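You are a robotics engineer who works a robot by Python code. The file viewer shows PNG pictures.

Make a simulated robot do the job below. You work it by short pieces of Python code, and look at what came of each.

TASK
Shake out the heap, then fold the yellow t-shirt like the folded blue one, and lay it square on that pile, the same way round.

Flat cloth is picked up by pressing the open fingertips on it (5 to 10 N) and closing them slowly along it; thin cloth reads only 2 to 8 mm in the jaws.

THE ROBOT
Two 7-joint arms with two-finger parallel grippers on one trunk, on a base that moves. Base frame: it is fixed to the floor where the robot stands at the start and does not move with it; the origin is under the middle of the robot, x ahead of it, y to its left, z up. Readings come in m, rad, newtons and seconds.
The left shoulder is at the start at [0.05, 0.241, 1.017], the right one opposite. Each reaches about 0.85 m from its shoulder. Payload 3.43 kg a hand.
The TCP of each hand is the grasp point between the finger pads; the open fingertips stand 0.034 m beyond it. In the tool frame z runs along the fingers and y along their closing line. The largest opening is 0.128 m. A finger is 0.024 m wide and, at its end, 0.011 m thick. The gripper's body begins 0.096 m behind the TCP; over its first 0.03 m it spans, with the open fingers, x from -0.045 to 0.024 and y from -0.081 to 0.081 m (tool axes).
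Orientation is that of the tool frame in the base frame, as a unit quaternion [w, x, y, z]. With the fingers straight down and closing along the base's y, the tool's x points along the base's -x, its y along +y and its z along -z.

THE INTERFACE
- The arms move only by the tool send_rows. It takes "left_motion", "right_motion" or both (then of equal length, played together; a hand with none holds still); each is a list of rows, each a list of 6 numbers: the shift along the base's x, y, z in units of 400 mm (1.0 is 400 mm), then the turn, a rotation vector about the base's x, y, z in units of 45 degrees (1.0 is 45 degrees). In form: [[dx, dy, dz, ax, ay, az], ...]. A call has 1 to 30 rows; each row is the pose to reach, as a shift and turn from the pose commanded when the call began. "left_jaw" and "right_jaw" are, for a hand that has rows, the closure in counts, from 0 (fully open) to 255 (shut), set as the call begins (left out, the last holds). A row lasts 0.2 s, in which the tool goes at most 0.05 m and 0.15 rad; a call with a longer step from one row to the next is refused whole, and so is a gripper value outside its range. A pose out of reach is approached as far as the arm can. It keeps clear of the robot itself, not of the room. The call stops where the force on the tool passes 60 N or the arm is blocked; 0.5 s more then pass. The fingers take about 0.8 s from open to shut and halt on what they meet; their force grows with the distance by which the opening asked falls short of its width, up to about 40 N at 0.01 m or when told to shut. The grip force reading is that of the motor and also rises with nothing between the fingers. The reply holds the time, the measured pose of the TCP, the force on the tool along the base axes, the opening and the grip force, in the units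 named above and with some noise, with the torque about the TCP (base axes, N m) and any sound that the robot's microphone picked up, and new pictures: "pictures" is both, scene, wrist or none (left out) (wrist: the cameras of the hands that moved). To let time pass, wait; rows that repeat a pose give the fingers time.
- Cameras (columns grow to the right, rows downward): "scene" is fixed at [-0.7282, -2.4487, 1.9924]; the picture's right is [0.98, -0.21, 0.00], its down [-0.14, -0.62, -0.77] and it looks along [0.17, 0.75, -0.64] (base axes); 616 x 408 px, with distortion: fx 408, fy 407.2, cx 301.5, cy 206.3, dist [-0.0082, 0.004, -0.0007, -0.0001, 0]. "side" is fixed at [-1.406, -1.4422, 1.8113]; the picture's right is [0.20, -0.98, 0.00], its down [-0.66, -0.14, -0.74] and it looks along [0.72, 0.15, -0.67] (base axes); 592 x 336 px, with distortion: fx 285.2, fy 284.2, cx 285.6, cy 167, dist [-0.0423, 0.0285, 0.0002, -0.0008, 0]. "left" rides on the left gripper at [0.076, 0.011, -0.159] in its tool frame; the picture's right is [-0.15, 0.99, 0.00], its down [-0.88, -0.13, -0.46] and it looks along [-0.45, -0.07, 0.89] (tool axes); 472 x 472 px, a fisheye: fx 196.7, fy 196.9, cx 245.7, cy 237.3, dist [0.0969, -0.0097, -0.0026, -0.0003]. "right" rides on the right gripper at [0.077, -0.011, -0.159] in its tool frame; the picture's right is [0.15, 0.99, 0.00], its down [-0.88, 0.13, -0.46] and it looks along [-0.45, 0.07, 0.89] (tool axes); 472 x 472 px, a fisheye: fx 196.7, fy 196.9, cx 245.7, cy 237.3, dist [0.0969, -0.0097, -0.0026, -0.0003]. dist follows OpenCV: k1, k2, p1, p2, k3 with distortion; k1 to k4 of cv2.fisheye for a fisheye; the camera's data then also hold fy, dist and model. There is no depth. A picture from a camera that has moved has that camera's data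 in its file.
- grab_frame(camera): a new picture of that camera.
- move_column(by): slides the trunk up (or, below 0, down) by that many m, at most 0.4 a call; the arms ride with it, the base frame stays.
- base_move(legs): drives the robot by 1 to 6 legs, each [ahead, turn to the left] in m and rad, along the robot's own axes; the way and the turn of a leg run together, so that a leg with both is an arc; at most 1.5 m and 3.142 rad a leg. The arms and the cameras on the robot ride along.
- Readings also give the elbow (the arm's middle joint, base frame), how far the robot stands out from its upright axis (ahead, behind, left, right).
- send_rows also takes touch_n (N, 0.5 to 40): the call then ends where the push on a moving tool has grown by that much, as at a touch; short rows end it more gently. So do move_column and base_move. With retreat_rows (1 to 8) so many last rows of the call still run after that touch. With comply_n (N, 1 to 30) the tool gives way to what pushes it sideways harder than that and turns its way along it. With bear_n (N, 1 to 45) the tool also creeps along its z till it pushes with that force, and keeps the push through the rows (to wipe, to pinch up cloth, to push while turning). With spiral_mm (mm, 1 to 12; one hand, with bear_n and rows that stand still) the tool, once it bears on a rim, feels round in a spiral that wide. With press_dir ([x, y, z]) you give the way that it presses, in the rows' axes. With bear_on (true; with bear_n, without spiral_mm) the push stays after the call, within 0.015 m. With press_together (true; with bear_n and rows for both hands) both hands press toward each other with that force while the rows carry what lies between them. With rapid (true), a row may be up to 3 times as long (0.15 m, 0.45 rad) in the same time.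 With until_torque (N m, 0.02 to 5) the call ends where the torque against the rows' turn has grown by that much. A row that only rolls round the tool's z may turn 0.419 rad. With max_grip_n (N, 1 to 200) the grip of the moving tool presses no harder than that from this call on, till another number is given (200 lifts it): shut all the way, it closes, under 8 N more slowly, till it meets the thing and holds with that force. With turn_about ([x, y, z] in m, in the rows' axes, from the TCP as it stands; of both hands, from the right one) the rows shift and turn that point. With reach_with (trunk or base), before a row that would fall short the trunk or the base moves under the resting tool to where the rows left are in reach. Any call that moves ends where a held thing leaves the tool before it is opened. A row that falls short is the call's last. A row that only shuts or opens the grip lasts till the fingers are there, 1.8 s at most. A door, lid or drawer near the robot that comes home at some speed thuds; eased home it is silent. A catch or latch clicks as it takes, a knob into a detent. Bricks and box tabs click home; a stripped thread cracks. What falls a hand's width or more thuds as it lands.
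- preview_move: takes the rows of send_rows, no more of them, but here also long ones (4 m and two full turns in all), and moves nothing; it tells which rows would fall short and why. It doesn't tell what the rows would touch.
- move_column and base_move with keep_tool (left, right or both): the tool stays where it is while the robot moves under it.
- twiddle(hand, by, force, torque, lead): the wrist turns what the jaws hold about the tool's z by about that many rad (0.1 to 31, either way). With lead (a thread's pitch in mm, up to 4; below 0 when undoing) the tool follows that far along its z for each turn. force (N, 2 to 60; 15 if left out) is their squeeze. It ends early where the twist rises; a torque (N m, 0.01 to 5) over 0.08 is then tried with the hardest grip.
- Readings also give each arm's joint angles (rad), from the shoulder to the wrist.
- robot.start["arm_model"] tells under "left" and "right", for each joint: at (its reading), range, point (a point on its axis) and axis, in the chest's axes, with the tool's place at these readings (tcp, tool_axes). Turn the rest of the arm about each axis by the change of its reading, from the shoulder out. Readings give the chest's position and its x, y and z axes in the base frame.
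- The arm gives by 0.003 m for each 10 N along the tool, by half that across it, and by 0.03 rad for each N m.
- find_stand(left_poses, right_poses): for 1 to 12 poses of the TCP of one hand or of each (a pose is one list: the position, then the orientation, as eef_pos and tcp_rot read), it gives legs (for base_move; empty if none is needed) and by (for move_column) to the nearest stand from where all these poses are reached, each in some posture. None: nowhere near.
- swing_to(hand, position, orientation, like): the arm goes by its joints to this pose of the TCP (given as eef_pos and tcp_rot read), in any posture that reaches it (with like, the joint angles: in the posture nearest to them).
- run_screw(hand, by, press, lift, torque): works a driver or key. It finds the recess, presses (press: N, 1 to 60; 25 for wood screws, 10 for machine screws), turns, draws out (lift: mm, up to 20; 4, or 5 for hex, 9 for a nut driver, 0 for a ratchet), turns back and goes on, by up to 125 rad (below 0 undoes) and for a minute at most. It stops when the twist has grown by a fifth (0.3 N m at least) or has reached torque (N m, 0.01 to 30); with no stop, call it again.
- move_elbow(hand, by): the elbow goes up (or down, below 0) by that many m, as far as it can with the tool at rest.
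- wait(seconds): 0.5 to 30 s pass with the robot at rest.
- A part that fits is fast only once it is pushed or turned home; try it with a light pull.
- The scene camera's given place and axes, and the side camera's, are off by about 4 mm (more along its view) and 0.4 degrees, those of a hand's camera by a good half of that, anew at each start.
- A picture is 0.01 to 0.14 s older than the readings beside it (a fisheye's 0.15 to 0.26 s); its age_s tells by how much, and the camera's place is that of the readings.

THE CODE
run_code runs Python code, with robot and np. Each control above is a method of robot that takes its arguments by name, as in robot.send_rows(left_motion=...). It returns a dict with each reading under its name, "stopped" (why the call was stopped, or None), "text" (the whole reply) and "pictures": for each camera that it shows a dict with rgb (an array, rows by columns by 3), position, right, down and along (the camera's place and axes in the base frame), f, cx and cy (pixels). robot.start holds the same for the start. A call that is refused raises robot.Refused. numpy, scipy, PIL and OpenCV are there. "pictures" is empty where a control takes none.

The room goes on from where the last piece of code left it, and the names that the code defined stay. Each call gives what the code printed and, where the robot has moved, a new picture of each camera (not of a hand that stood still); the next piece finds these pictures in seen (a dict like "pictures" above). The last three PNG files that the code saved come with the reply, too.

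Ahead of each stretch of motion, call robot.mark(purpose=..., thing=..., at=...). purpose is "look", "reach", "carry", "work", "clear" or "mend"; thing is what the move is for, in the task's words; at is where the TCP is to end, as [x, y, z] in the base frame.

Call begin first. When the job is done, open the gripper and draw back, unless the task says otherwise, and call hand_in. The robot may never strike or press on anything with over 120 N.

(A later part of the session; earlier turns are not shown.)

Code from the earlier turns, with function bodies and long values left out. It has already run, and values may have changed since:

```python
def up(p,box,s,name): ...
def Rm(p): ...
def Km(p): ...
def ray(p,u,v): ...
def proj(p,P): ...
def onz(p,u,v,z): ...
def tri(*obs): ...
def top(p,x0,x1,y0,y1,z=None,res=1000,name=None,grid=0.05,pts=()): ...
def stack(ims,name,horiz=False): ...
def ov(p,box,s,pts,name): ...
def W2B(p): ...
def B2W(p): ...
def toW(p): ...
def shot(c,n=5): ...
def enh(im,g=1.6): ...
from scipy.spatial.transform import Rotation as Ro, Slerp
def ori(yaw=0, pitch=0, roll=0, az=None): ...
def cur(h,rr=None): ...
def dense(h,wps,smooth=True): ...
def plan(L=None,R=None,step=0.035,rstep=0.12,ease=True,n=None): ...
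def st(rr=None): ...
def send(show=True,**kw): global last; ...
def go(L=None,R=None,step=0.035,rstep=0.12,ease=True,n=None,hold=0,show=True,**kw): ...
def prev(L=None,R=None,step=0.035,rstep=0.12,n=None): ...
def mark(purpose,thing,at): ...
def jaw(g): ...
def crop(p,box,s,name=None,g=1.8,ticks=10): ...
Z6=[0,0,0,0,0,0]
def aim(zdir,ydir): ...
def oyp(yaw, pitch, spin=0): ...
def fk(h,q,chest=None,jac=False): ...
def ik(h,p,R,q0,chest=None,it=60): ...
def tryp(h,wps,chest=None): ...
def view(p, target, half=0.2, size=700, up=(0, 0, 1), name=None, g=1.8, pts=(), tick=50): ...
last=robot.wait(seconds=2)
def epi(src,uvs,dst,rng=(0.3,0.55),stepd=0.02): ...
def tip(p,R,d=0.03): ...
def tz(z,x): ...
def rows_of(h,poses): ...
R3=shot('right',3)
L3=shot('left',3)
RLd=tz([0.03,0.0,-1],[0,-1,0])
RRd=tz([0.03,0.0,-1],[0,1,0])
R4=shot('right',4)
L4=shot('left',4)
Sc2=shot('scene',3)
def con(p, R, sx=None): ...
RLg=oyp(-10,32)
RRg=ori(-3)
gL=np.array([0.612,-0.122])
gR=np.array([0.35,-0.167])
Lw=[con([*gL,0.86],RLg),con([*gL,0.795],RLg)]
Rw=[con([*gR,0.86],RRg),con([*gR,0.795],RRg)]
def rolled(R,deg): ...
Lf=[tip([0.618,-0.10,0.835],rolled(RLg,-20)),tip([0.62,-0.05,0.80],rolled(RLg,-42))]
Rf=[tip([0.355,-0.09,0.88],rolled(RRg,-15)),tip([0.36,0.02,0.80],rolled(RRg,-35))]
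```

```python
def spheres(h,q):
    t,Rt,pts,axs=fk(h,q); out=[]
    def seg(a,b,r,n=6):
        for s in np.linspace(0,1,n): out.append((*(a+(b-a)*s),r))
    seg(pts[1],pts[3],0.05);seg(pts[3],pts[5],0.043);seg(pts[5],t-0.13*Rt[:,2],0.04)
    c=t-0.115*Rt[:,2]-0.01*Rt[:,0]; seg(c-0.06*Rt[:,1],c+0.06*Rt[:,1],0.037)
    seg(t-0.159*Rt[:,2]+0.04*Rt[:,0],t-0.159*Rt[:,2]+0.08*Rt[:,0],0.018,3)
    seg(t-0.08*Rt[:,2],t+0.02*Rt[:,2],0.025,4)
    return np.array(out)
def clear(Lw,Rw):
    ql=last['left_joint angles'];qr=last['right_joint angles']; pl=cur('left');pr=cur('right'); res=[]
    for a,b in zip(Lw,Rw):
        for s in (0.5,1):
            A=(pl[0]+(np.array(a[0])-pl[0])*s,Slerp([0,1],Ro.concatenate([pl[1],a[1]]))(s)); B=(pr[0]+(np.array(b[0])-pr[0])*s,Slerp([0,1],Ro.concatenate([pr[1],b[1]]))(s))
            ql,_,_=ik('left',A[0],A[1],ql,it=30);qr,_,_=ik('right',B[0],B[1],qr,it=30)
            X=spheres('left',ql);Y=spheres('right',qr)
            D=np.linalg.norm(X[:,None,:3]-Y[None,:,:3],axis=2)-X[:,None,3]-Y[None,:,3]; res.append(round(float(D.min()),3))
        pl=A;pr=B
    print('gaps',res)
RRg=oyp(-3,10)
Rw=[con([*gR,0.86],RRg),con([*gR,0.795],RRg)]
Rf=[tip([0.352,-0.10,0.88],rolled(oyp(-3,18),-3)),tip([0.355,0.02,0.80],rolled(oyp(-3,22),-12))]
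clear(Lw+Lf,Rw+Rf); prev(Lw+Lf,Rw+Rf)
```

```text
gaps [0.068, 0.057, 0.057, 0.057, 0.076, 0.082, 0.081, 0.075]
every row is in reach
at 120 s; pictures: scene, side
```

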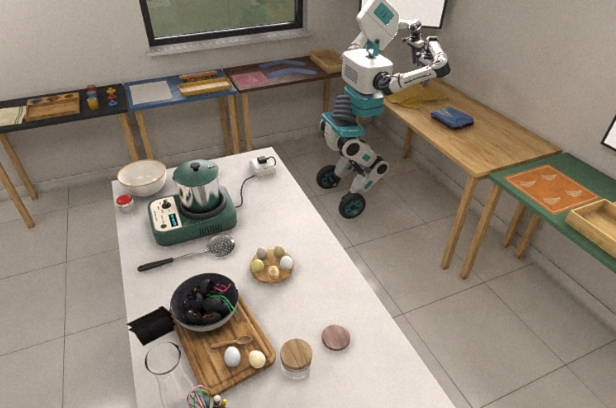

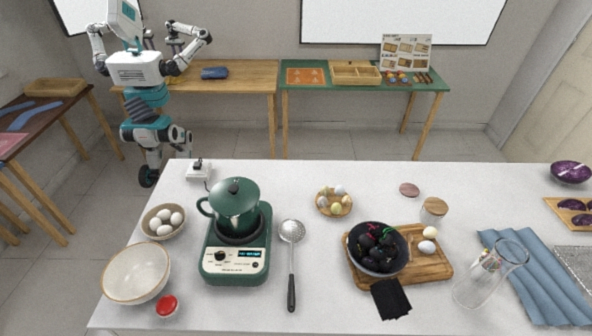

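```python
mark("reach","yellow t-shirt right side",Rw[-1][0])
go(Lw,Rw,step=0.035,left_jaw=jaw(0.037),right_jaw=jaw(0.04))
def fingers(h,z=None):
    p,R=cur(h);M=R.as_matrix();g=last[h+'_finger_gap'];o=[]
    for s in(-1,1):
        for sx in(-1,1):
            for t in(0,0.011): o.append(p+0.034*M[:,2]+s*(g/2+t)*M[:,1]+sx*0.012*M[:,0])
    return o
def look(boxes,n=3,z=0.782,res=3000,name='a.png',hands=('left','right')):
    ims=[];ps=[]
    for h,b in zip(hands,boxes):
        p=shot(h,n);ps.append(p); ims.append(enh(top(p,*b,z=z,res=res,grid=0.02,pts=fingers(h)),2.0))
    stack(ims,name,True); return ps
L5,R5=look([(0.50,0.70,-0.22,0.0),(0.25,0.45,-0.25,-0.03)])
```

```text
NOTE ["left joints allow a turn about the tool's z of: [1.047, -5.061]", "right joints allow a turn about the tool's z of: [4.712, -1.396]"]
left [ 0.6026 -0.1204  0.8295] z [ 0.52 -0.09 -0.85] y [0.18 0.98 0.  ] F [-1.4  0.2  0.2] gap 0.0375 g 0.0 q [ 1.85 -0.18 -1.96  1.08 -1.64  1.07 -1.96] el [0.34 0.16 1.09]
right [ 0.3502 -0.1659  0.829 ] z [ 0.17 -0.01 -0.99] y [ 0.05  1.   -0.  ] F [ 0.5 -1.4  0.7] gap 0.04 g 0.1 q [ 2.07  0.8  -1.91  2.34 -1.48  1.35 -1.61] el [ 0.25 -0.45  1.12]
t 122.3 chest [ 0.0019 -0.0012  1.016 ]
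at 122 s; pictures: scene, right, left, side, a.png
```

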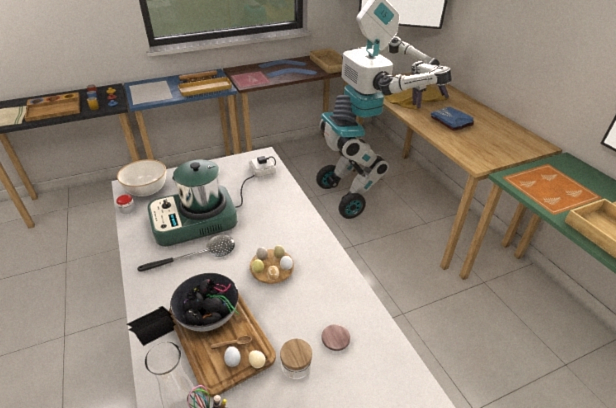

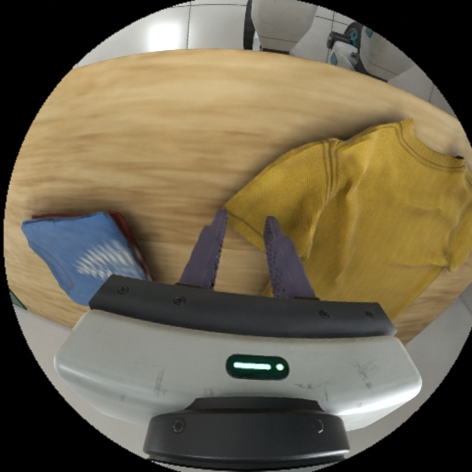

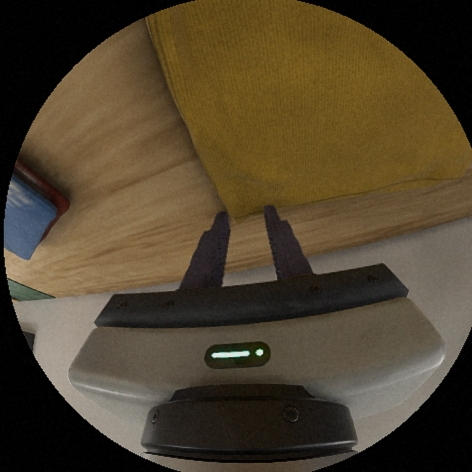

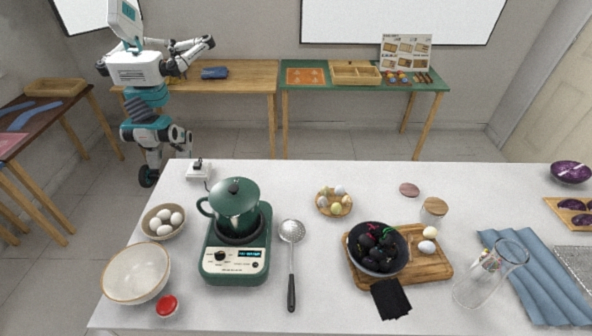

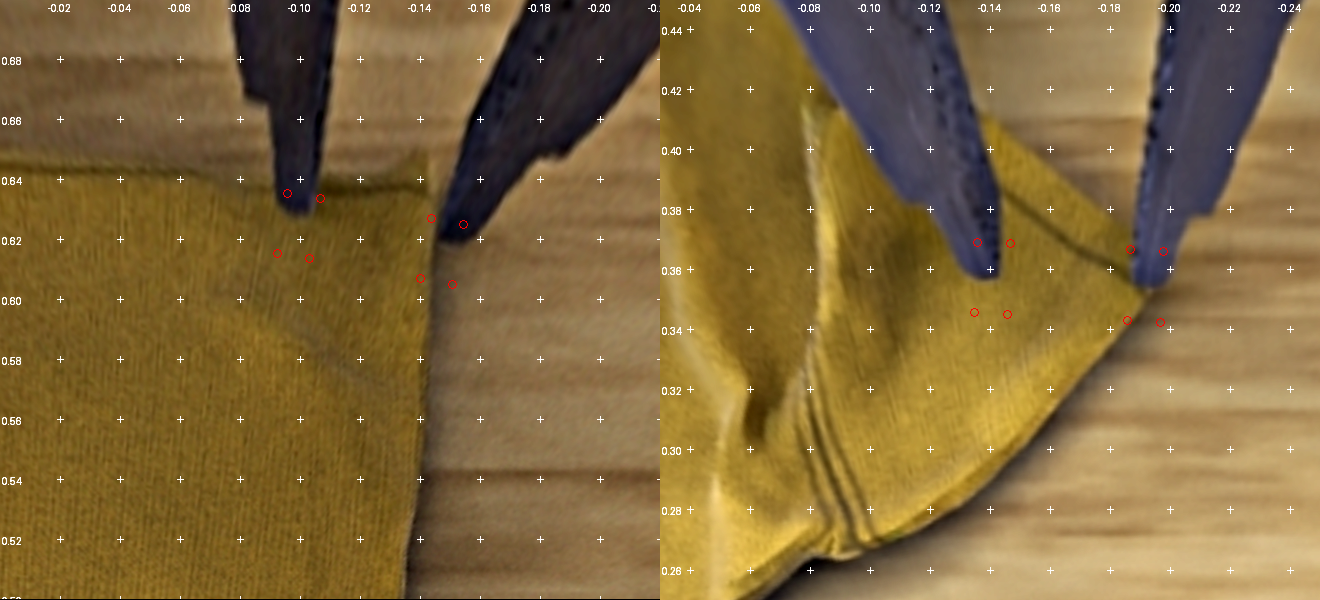

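```python
gL=np.array([0.612,-0.119]); gR=np.array([0.353,-0.165])
def cpt(h):
    p,R=cur(h);M=R.as_matrix(); s=-np.sign(M[2,0])*min(0.010,abs(M[2,0])*0.04); return p+0.034*M[:,2]+s*M[:,0]
go([con([*gL,0.785],RLg),con([*gL,0.772],RLg)],[con([*gR,0.785],RRg),con([*gR,0.772],RRg)],step=0.004,ease=False,touch_n=5)
print(cpt('left'),cpt('right'))
send(left_motion=[Z6]*5,right_motion=[Z6]*5,bear_n=6,press_dir=[0,0,-1])
print(cpt('left'),cpt('right'))
```

```text
NOTE ["left joints allow a turn about the tool's z of: [1.047, -5.236]", "right joints allow a turn about the tool's z of: [4.538, -1.396]", "stopped in row 5 (right hand): the force on the tool changed by as much as was asked; the commanded pose now lies on the row's line, as far along as the tool got"]
STOPPED stopped in row 5 (right hand): the force on the tool changed by as much as was asked; the commanded pose now lies on the row's line, as far along as the tool got
left [ 0.6026 -0.1176  0.8175] z [ 0.52 -0.09 -0.85] y [0.17 0.98 0.  ] F [-1.  -0.7 -0.2] gap 0.0375 g 0.0 q [ 1.83 -0.18 -1.98  1.09 -1.66  1.05 -1.94] el [0.35 0.16 1.09]
right [ 0.3544 -0.1652  0.8191] z [ 0.18 -0.02 -0.98] y [ 0.06  1.   -0.01] F [-1.  -1.9  2.9] gap 0.04 g 0.1 q [ 2.04  0.79 -1.93  2.33 -1.52  1.34 -1.59] el [ 0.26 -0.45  1.12]
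t 123.8 chest [ 0.0019 -0.0013  1.0159]
[ 0.6121 -0.1192  0.7834] [ 0.3535 -0.1653  0.7844]
NOTE ["left joints allow a turn about the tool's z of: [1.047, -5.236]", "right joints allow a turn about the tool's z of: [4.538, -1.396]"]
left [ 0.6025 -0.1177  0.8164] z [ 0.53 -0.09 -0.84] y [0.17 0.98 0.  ] F [-2.2 -1.2  6.2] gap 0.0375 g 0.1 q [ 1.83 -0.18 -1.98  1.09 -1.67  1.04 -1.94] el [0.35 0.16 1.08]
right [ 0.3541 -0.1651  0.8188] z [ 0.18 -0.02 -0.98] y [ 0.06  1.   -0.01] F [-0.4 -2.4  5.3] gap 0.04 g 0.1 q [ 2.04  0.79 -1.93  2.34 -1.52  1.34 -1.58] el [ 0.26 -0.45  1.12]
t 124.9 chest [ 0.0013 -0.0012  1.016 ]
[ 0.6122 -0.1193  0.7823] [ 0.3532 -0.1652  0.7841]
at 125 s; pictures: scene, right, left, side
```

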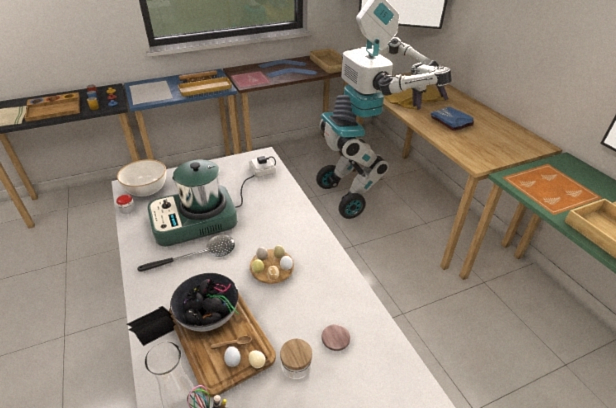

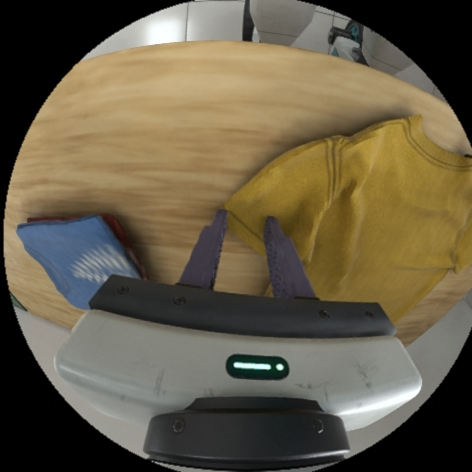

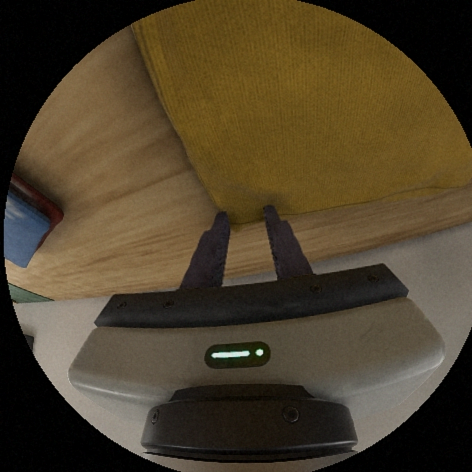

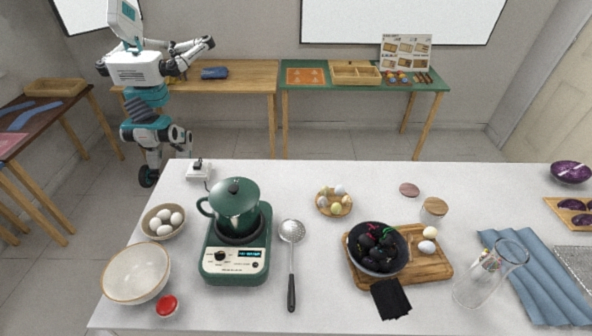

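```python
mark("work","yellow t-shirt right side",cur('right')[0])
send(left_motion=[Z6]*4,right_motion=[Z6]*4,left_jaw=255,right_jaw=255,bear_n=6,press_dir=[0,0,-1],max_grip_n=7)
ZC=0.786
L5,R5=look([(0.50,0.70,-0.22,0.0),(0.25,0.45,-0.25,-0.03)],z=ZC)
stack([enh(top(p,0.2,0.7,-0.25,0.27,z=ZC,res=1400)) for p in(L5,R5)],'b.png',True)
```

```text
NOTE ["left joints allow a turn about the tool's z of: [1.047, -5.236]", "right joints allow a turn about the tool's z of: [4.538, -1.396]"]
left [ 0.6029 -0.1172  0.8165] z [ 0.53 -0.09 -0.84] y [0.18 0.98 0.  ] F [-1.6  0.1  5.5] gap 0.0038 g 8.3 q [ 1.83 -0.18 -1.98  1.09 -1.67  1.04 -1.94] el [0.35 0.16 1.08]
right [ 0.354  -0.165   0.8188] z [ 0.18 -0.01 -0.98] y [ 0.06  1.   -0.  ] F [-2.5 -2.3  5.4] gap 0.0035 g 9.1 q [ 2.04  0.79 -1.92  2.34 -1.52  1.34 -1.59] el [ 0.26 -0.45  1.11]
t 129.0 chest [ 0.0012 -0.0011  1.016 ]
at 129 s; pictures: scene, right, left, side, a.png, b.png
```

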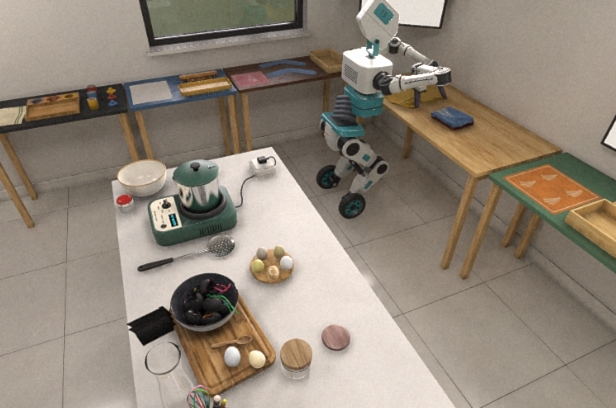

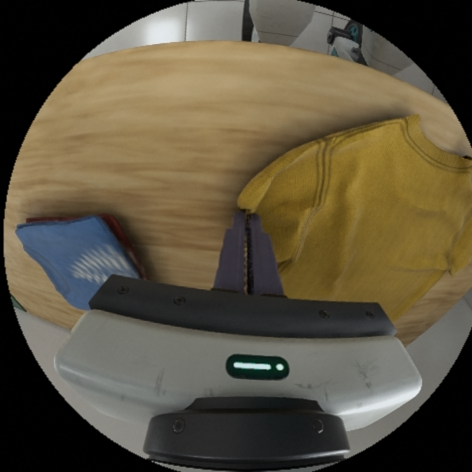

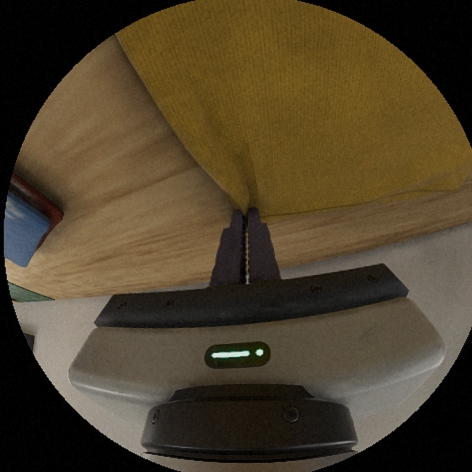

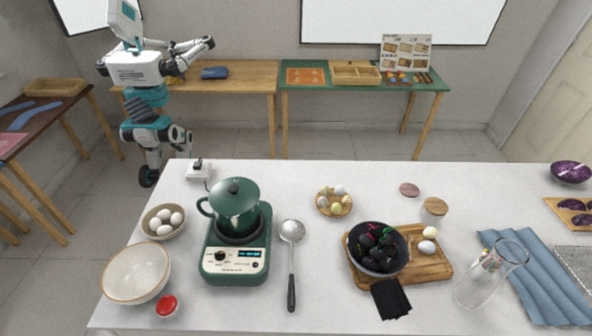

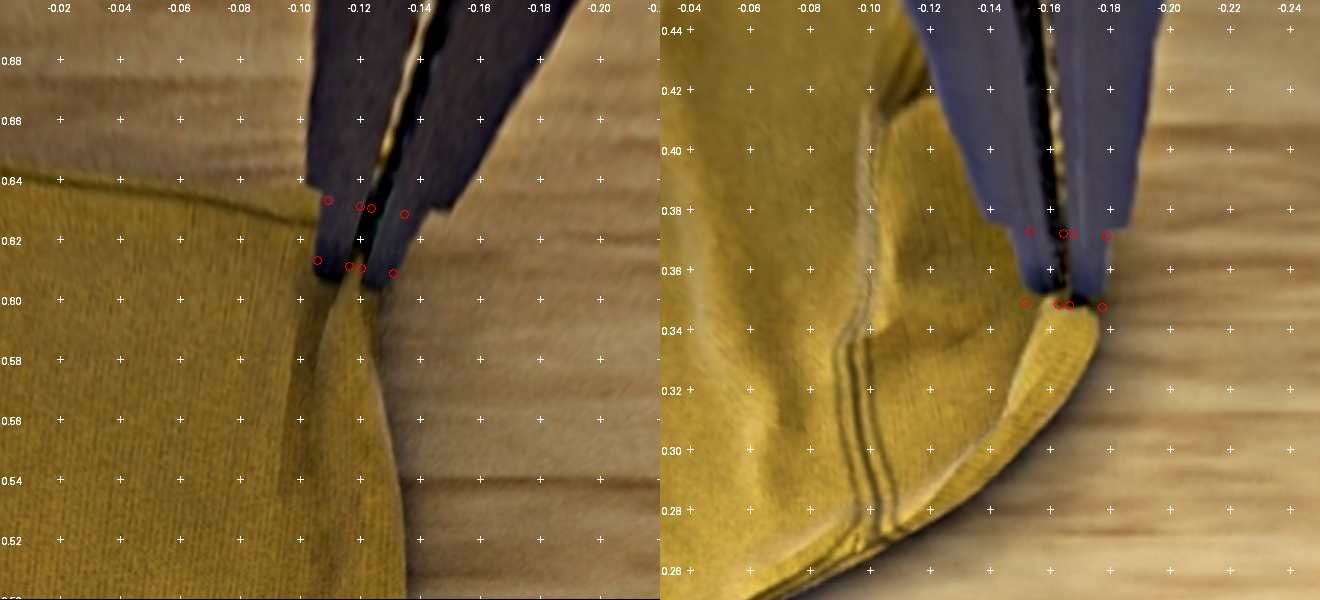

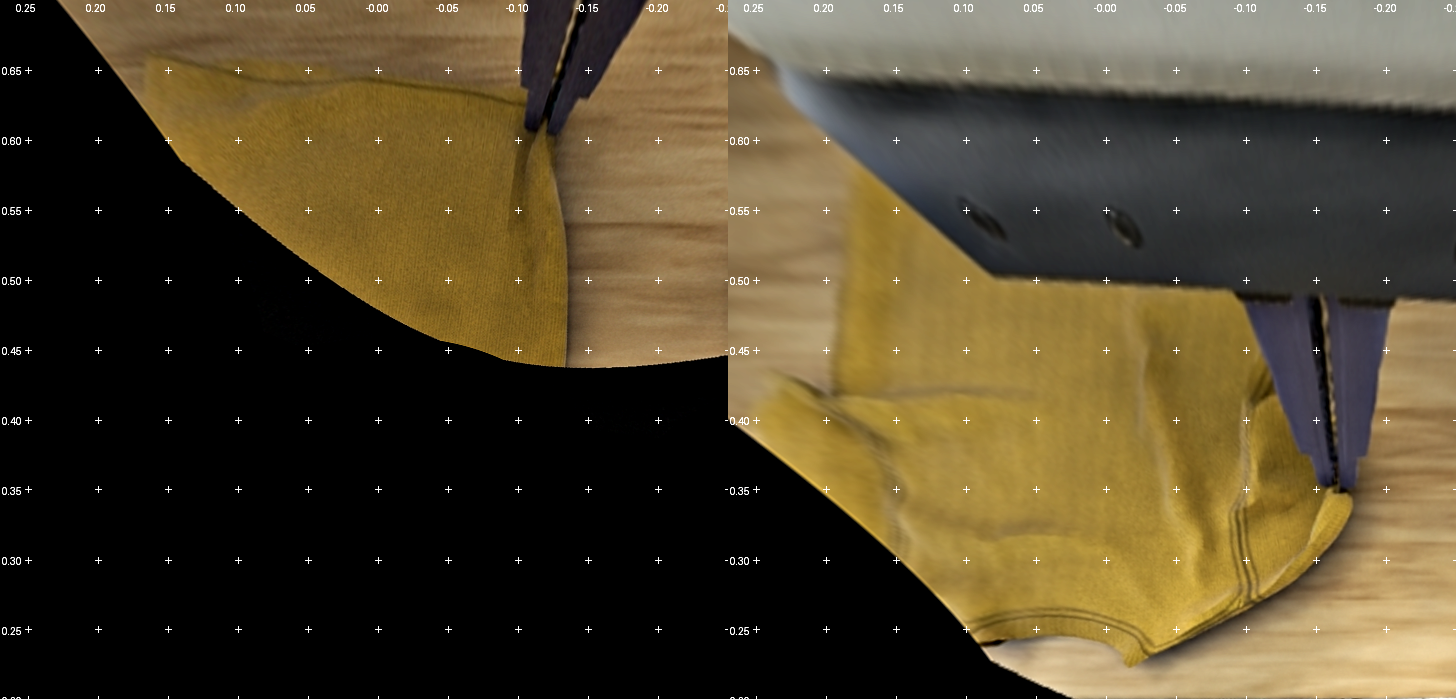

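```python
def arc(p0,p1,h,R0_,R1_,n=6,sx=None):
    sl=Slerp([0,1],Ro.concatenate([R0_,R1_])); o=[]; p0=np.array(p0,float);p1=np.array(p1,float)
    for k in range(1,n+1):
        t=k/n; s=(1-np.cos(np.pi*t))/2
        p=p0+(p1-p0)*s; p[2]+=h*np.sin(np.pi*t); o.append(con(p,sl(t),sx))
    return o
RLf=rolled(oyp(-5,25),-45); RRf=rolled(oyp(-3,22),-12)
Lw=arc(cpt('left'),[0.616,-0.044,0.803],0.03,RLg,RLf,sx=0.010); Rw=arc(cpt('right'),[0.362,0.031,0.803],0.08,RRg,RRf,sx=0.008)
clear(Lw,Rw);prev(Lw,Rw,step=0.02)
```

```text
gaps [0.061, 0.069, 0.075, 0.075, 0.074, 0.073, 0.074, 0.073, 0.076, 0.076, 0.081, 0.085]
every row is in reach
at 129 s; pictures: scene, side
```

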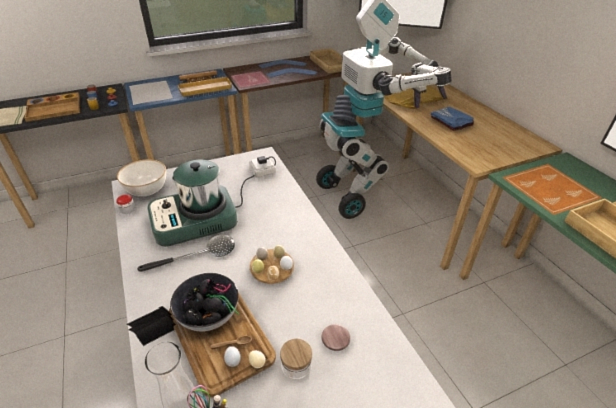

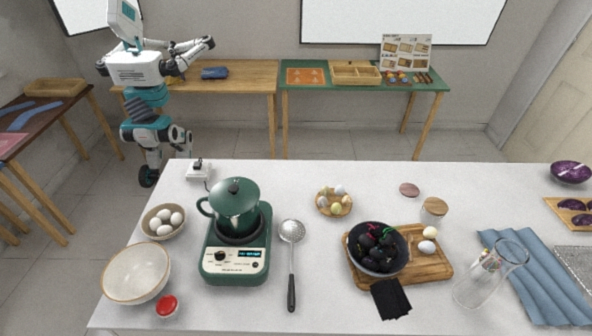

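```python
mark("work","fold the yellow t-shirt's right side",Rw[-1][0])
go(Lw,Rw,step=0.018,max_grip_n=12)
L5=shot('left',3);R5=shot('right',3)
stack([enh(top(p,0.2,0.7,-0.2,0.27,z=0.79,res=1500)) for p in(L5,R5)],'b.png',True)
print(L5['position'],R5['position'])
```

```text
NOTE ["left joints allow a turn about the tool's z of: [0.873, -6.283]", "right joints allow a turn about the tool's z of: [3.316, -1.745]"]
left [ 0.6108 -0.0189  0.8236] z [ 0.41 -0.67 -0.62] y [ 0.08  0.7  -0.71] F [-0.8  1.1  1.8] gap 0.0035 g 10.8 q [ 1.59  0.52 -1.74  1.5  -1.49  0.5  -2.09] el [0.33 0.37 1.02]
right [0.3571 0.0382 0.8343] z [ 0.38 -0.21 -0.9 ] y [ 0.05  0.98 -0.2 ] F [-1.4 -3.  -0.9] gap 0.0035 g 9.2 q [ 2.11 -0.13 -1.84  1.86 -1.43  1.45 -1.23] el [ 0.32 -0.18  1.17]
t 132.8 chest [ 0.0019 -0.0011  1.0152]
[0.4751 0.0771 0.8878] [0.2264 0.0575 0.9518]
at 133 s; pictures: scene, right, left, side, b.png
```

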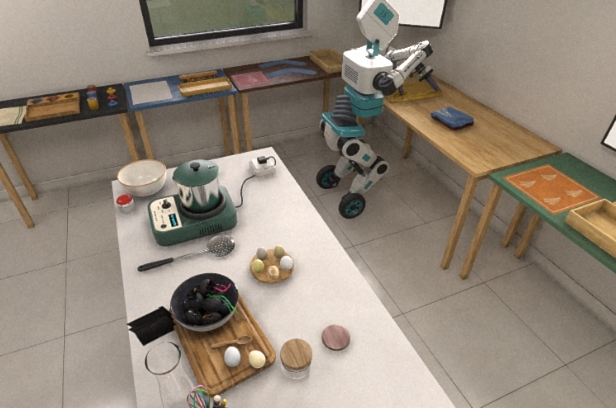

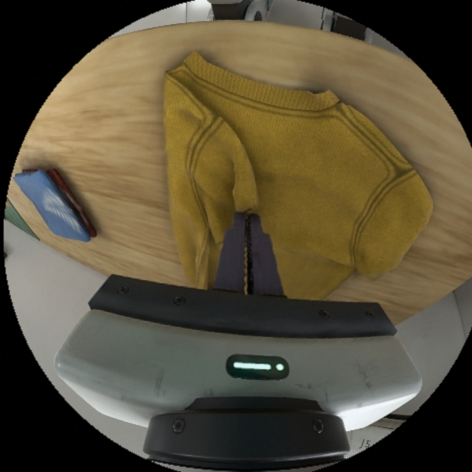

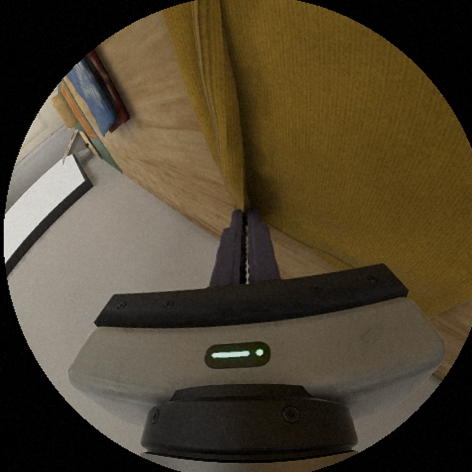

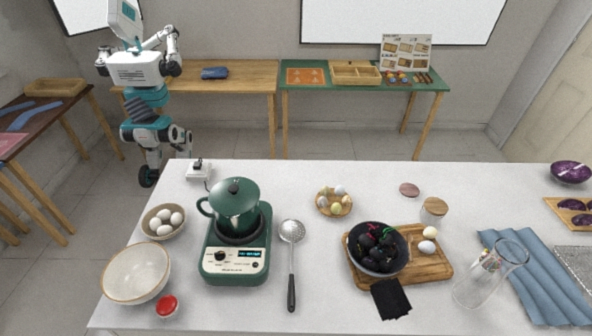

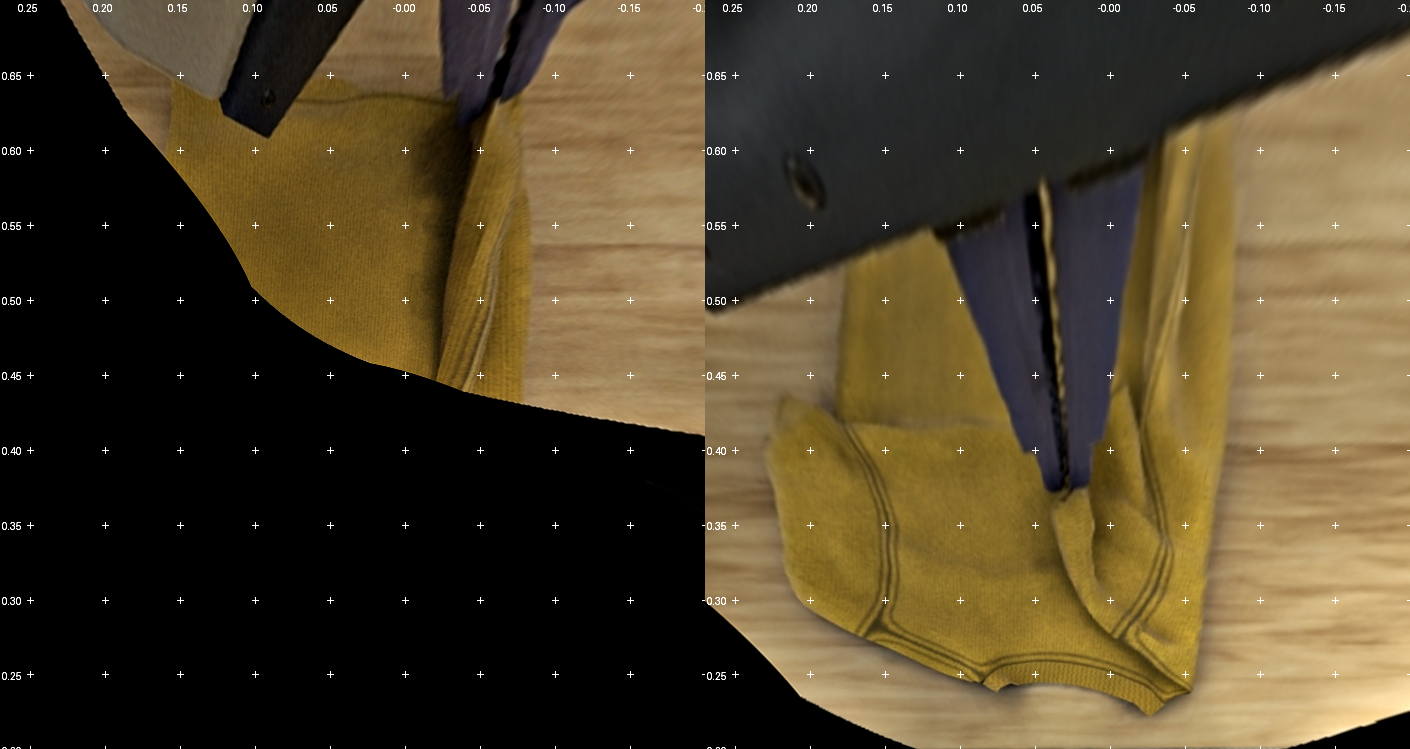

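```python
go([con([0.616,-0.038,0.801],RLf,0.010)],[con([0.362,0.033,0.80],RRf,0.008)],n=2,ease=False,show=False)
mark("clear","yellow t-shirt right side",[0.45,0.0,0.97])
send(left_motion=[Z6]*2,right_motion=[Z6]*2,left_jaw=jaw(0.022),right_jaw=jaw(0.028),max_grip_n=200,show=False)
pL,_=cur('left');pR,_=cur('right')
Lw=[(pL+[0,0.035,0.03],RLf),([0.53,0.13,0.92],rolled(oyp(0,18),-22)),([0.40,0.21,0.96],oyp(0,8))]
Rw=[(pR+[0,0.015,0.04],RRf),([0.38,-0.02,0.94],oyp(0,15)),([0.49,-0.03,0.98],oyp(8,18))]
clear(Lw,Rw)
go(Lw,Rw,step=0.035)
L6=shot('left',4);R6=shot('right',4)
stack([enh(top(p,0.2,0.7,-0.15,0.29,z=0.788,res=1600)) for p in(L6,R6)],'b.png',True)
```

```text
NOTE ["left joints allow a turn about the tool's z of: [0.873, -6.283]", "right joints allow a turn about the tool's z of: [2.967, -1.745]"]
NOTE ["left joints allow a turn about the tool's z of: [0.873, -6.283]", "right joints allow a turn about the tool's z of: [2.967, -1.745]"]
gaps [0.091, 0.093, 0.059, 0.089, 0.034, 0.066]
NOTE ["left joints allow a turn about the tool's z of: [1.047, -5.236]", "right joints allow a turn about the tool's z of: [5.585, -0.873]"]
left [0.3993 0.2097 0.9602] z [ 0.15 -0.01 -0.99] y [-0.    1.   -0.01] F [-0.7  0.4 -0.6] gap 0.0224 g 0.0 q [ 2.24  0.9  -1.76  2.01 -1.18  1.64 -2.04] el [0.22 0.47 1.14]
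right [ 0.4903 -0.0307  0.9802] z [ 0.3   0.05 -0.95] y [-0.14  0.99  0.01] F [-0.6 -2.5 -0.1] gap 0.0284 g 0.0 q [ 2.12  0.31 -1.66  1.57 -1.32  1.5  -2.03] el [ 0.31 -0.32  1.17]
t 141.9 chest [ 0.002  -0.0013  1.0157]
at 142 s; pictures: scene, right, left, side, b.png
```

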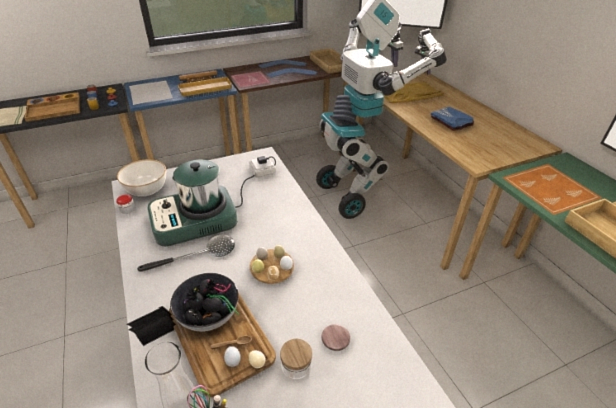

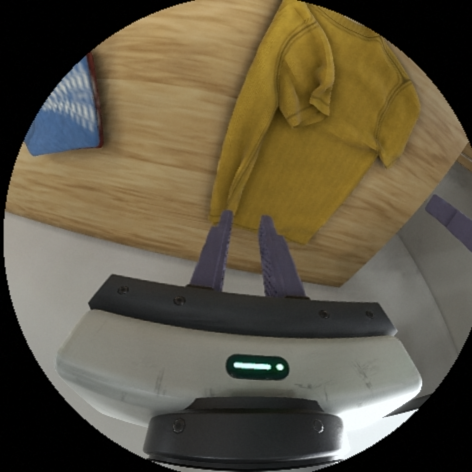

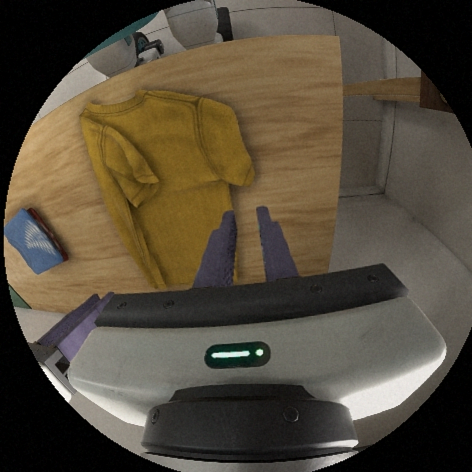

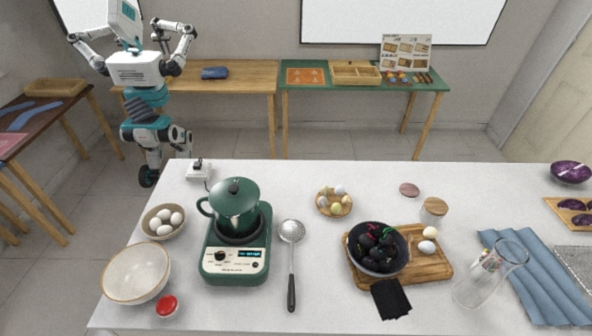

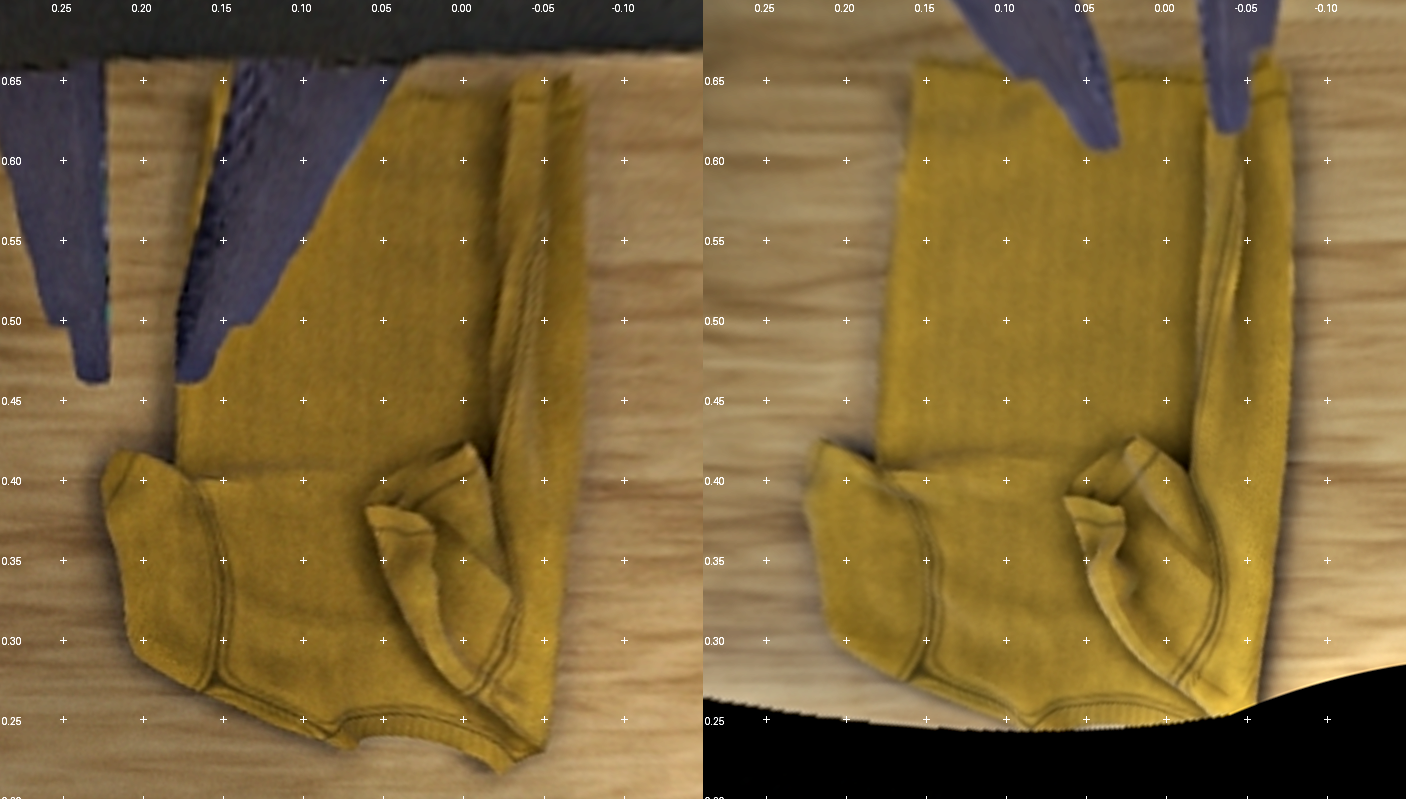

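```python
RRg=oyp(8,35); RLg=oyp(0,8)
gR=np.array([0.625,0.137]); gL=np.array([0.335,0.188])
Lw=[con([*gL,0.87],RLg),con([*gL,0.797],RLg)]; Rw=[con([*gR,0.87],RRg),con([*gR,0.797],RRg)]
RRf=rolled(oyp(0,25),45); RLf=rolled(oyp(0,20),12)
c0L=con([*gL,0.783],RLg);c0R=con([*gR,0.783],RRg)
Lf=arc([*gL,0.783],[0.33,0.037,0.812],0.06,RLg,RLf,sx=0.008); Rf=arc([*gR,0.783],[0.622,0.066,0.802],0.028,RRg,RRf,sx=0.010)
clear(Lw+Lf,Rw+Rf);prev(Lw+Lf,Rw+Rf,step=0.04)
tryp('right',Rw+Rf[-1:]);tryp('left',Lw+Lf[-1:])
```

```text
gaps [0.063, 0.077, 0.079, 0.079, 0.084, 0.089, 0.095, 0.1, 0.104, 0.108, 0.112, 0.115, 0.12, 0.123, 0.128, 0.131]
every row is in reach
right [0.614 0.135 0.904] err 0.000 [ 1.85 -0.25 -1.74  0.91 -1.75  1.24 -2.05] el [ 0.34 -0.15  1.09]
right [0.614 0.135 0.831] err 0.000 [ 1.7  -0.24 -1.76  0.96 -1.9   1.18 -1.97] el [ 0.35 -0.15  1.05]
right [0.617 0.041 0.827] err 0.000 [ 1.45  0.42 -1.51  1.43 -1.7   0.69 -1.94] el [ 0.34 -0.35  0.98]
left [0.336 0.188 0.904] err 0.000 [ 2.16  0.94 -1.72  2.31 -1.23  1.56 -1.79] el [0.22 0.48 1.12]
left [0.336 0.188 0.831] err 0.000 [ 1.97  0.96 -1.78  2.4  -1.47  1.46 -1.72] el [0.24 0.48 1.09]
left [0.326 0.03  0.846] err 0.000 [ 2.11  0.11 -1.78  2.16 -1.44  1.49 -1.2 ] el [0.32 0.25 1.17]
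at 142 s; pictures: scene, side
```

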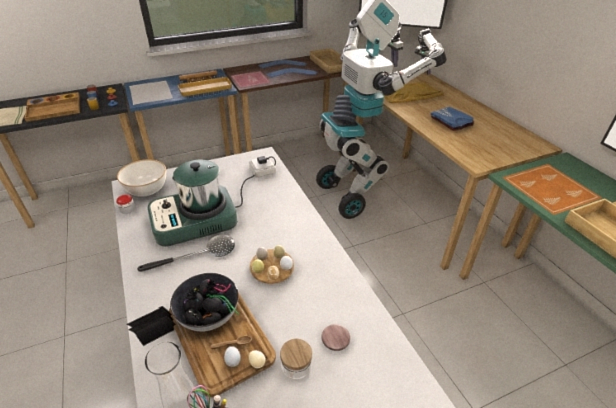

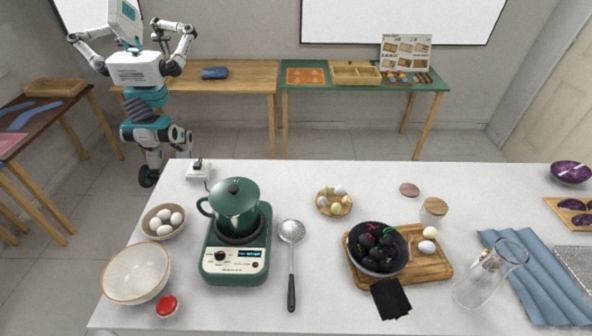

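```python
mark("reach","yellow t-shirt left side",Lw[-1][0])
go(Lw,Rw,step=0.035,left_jaw=jaw(0.04),right_jaw=jaw(0.037))
L5,R5=look([(0.24,0.44,0.07,0.27),(0.52,0.72,0.02,0.22)],z=ZC)
```

```text
NOTE ["left joints allow a turn about the tool's z of: [1.222, -4.712]", "right joints allow a turn about the tool's z of: [5.061, -1.047]"]
left [0.3364 0.1876 0.8307] z [ 0.13  0.01 -0.99] y [-0.    1.    0.01] F [-0.9  1.9  2. ] gap 0.0405 g 0.0 q [ 2.08  0.93 -1.91  2.39 -1.44  1.39 -1.72] el [0.23 0.48 1.11]
right [0.6142 0.136  0.8304] z [ 0.57  0.08 -0.82] y [-0.14  0.99 -0.  ] F [-1.2 -2.2  1. ] gap 0.0375 g 0.2 q [ 1.78 -0.26 -1.9   0.95 -1.75  1.1  -1.95] el [ 0.34 -0.15  1.07]
t 144.3 chest [ 0.002  -0.0013  1.0162]
at 144 s; pictures: scene, right, left, side, a.png
```

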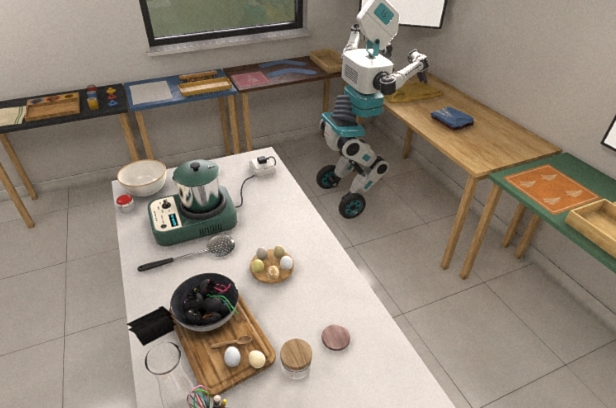

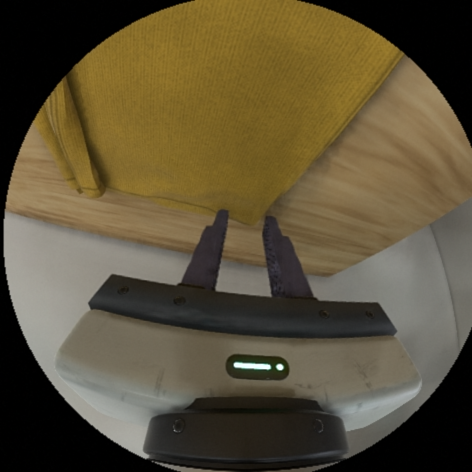

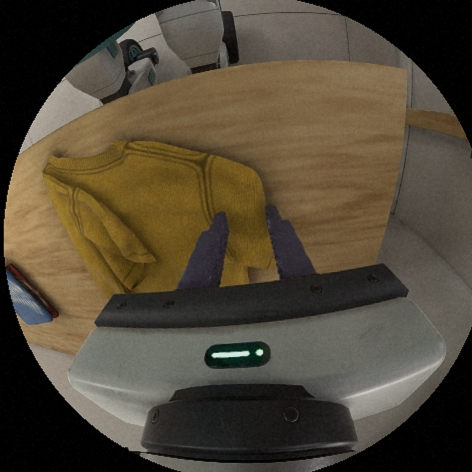

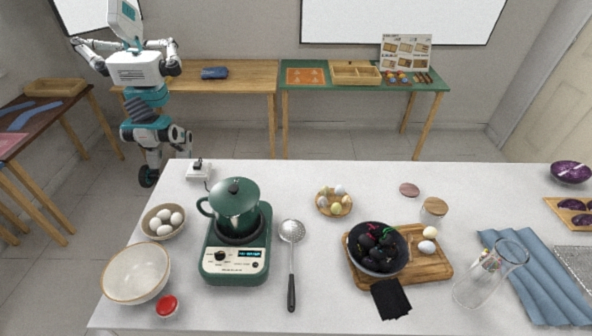

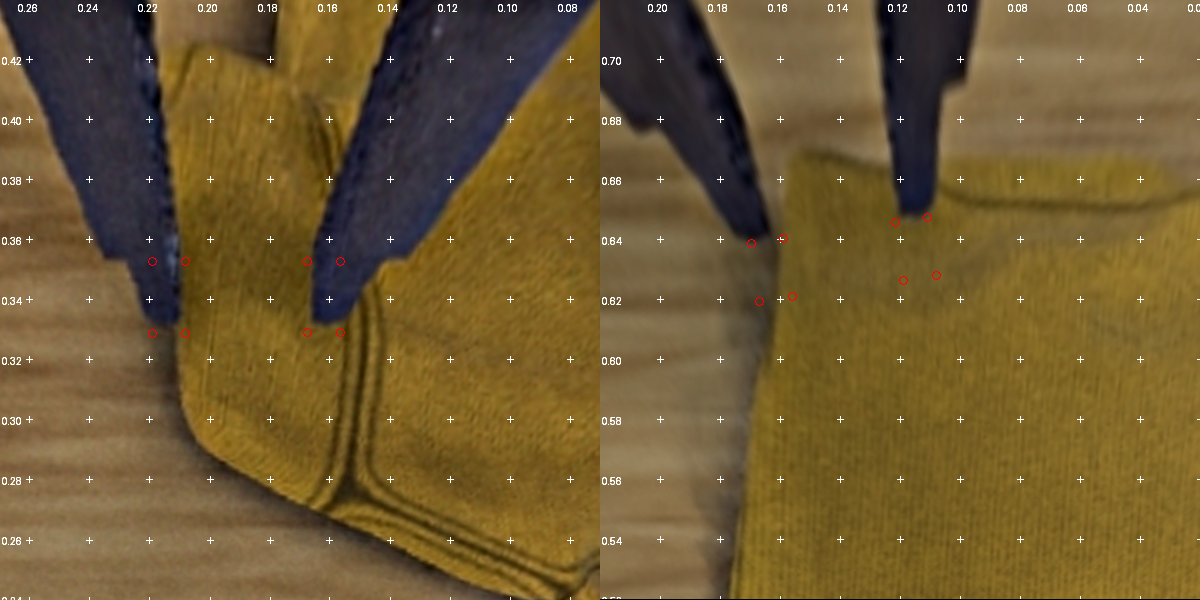

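```python
gR=np.array([0.632,0.137]); gL=np.array([0.333,0.186])
go([con([*gL,0.788],RLg),con([*gL,0.776],RLg)],[con([*gR,0.788],RRg),con([*gR,0.776],RRg)],step=0.004,ease=False,touch_n=5,show=False)
print(cpt('left'),cpt('right'))
send(left_motion=[Z6]*5,right_motion=[Z6]*5,bear_n=6,press_dir=[0,0,-1])
print(cpt('left'),cpt('right'))
if max(cpt('left')[2],cpt('right')[2])<0.787:
    mark("work","yellow t-shirt left side",cur('left')[0])
    send(left_motion=[Z6]*4,right_motion=[Z6]*4,left_jaw=255,right_jaw=255,bear_n=6,press_dir=[0,0,-1],max_grip_n=7)
L5,R5=look([(0.24,0.44,0.07,0.27),(0.52,0.72,0.02,0.22)],z=ZC)
stack([enh(top(p,0.2,0.7,-0.15,0.27,z=ZC,res=1400)) for p in(L5,R5)],'b.png',True)
```

```text
NOTE ["left joints allow a turn about the tool's z of: [1.222, -4.712]", "right joints allow a turn about the tool's z of: [5.061, -1.047]", "stopped in row 6 (right hand): the force on the tool changed by as much as was asked; the commanded pose now lies on the row's line, as far along as the tool got"]
[0.3332 0.1864 0.783 ] [0.6319 0.1365 0.7846]
NOTE ["left joints allow a turn about the tool's z of: [1.222, -4.712]", "right joints allow a turn about the tool's z of: [5.061, -1.047]"]
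left [0.3338 0.1864 0.8171] z [ 0.14  0.   -0.99] y [0. 1. 0.] F [-0.2  0.9  5.2] gap 0.0405 g 0.1 q [ 2.04  0.93 -1.92  2.41 -1.51  1.37 -1.7 ] el [0.24 0.48 1.1 ]
right [0.6205 0.1351 0.8179] z [ 0.57  0.07 -0.82] y [-0.14  0.99 -0.  ] F [-1.4 -1.7  6.4] gap 0.0375 g 0.0 q [ 1.75 -0.28 -1.92  0.91 -1.76  1.08 -1.96] el [ 0.34 -0.14  1.06]
t 147.3 chest [ 0.0012 -0.0015  1.0162]
[0.333  0.1864 0.7826] [0.6319 0.1365 0.7844]
NOTE ["left joints allow a turn about the tool's z of: [1.222, -4.712]", "right joints allow a turn about the tool's z of: [5.061, -1.047]"]
left [0.3338 0.1856 0.8168] z [ 0.14  0.   -0.99] y [0. 1. 0.] F [-1.3  0.3  6.3] gap 0.0059 g 10.5 q [ 2.04  0.93 -1.92  2.41 -1.51  1.37 -1.7 ] el [0.24 0.48 1.1 ]
right [0.6204 0.1349 0.818 ] z [ 0.57  0.08 -0.82] y [-0.14  0.99  0.  ] F [-0.5 -2.6  5.4] gap 0.0041 g 8.5 q [ 1.75 -0.27 -1.92  0.92 -1.76  1.08 -1.96] el [ 0.34 -0.14  1.06]
t 151.2 chest [ 0.0011 -0.0017  1.0162]
at 151 s; pictures: scene, right, left, side, a.png, b.png
```

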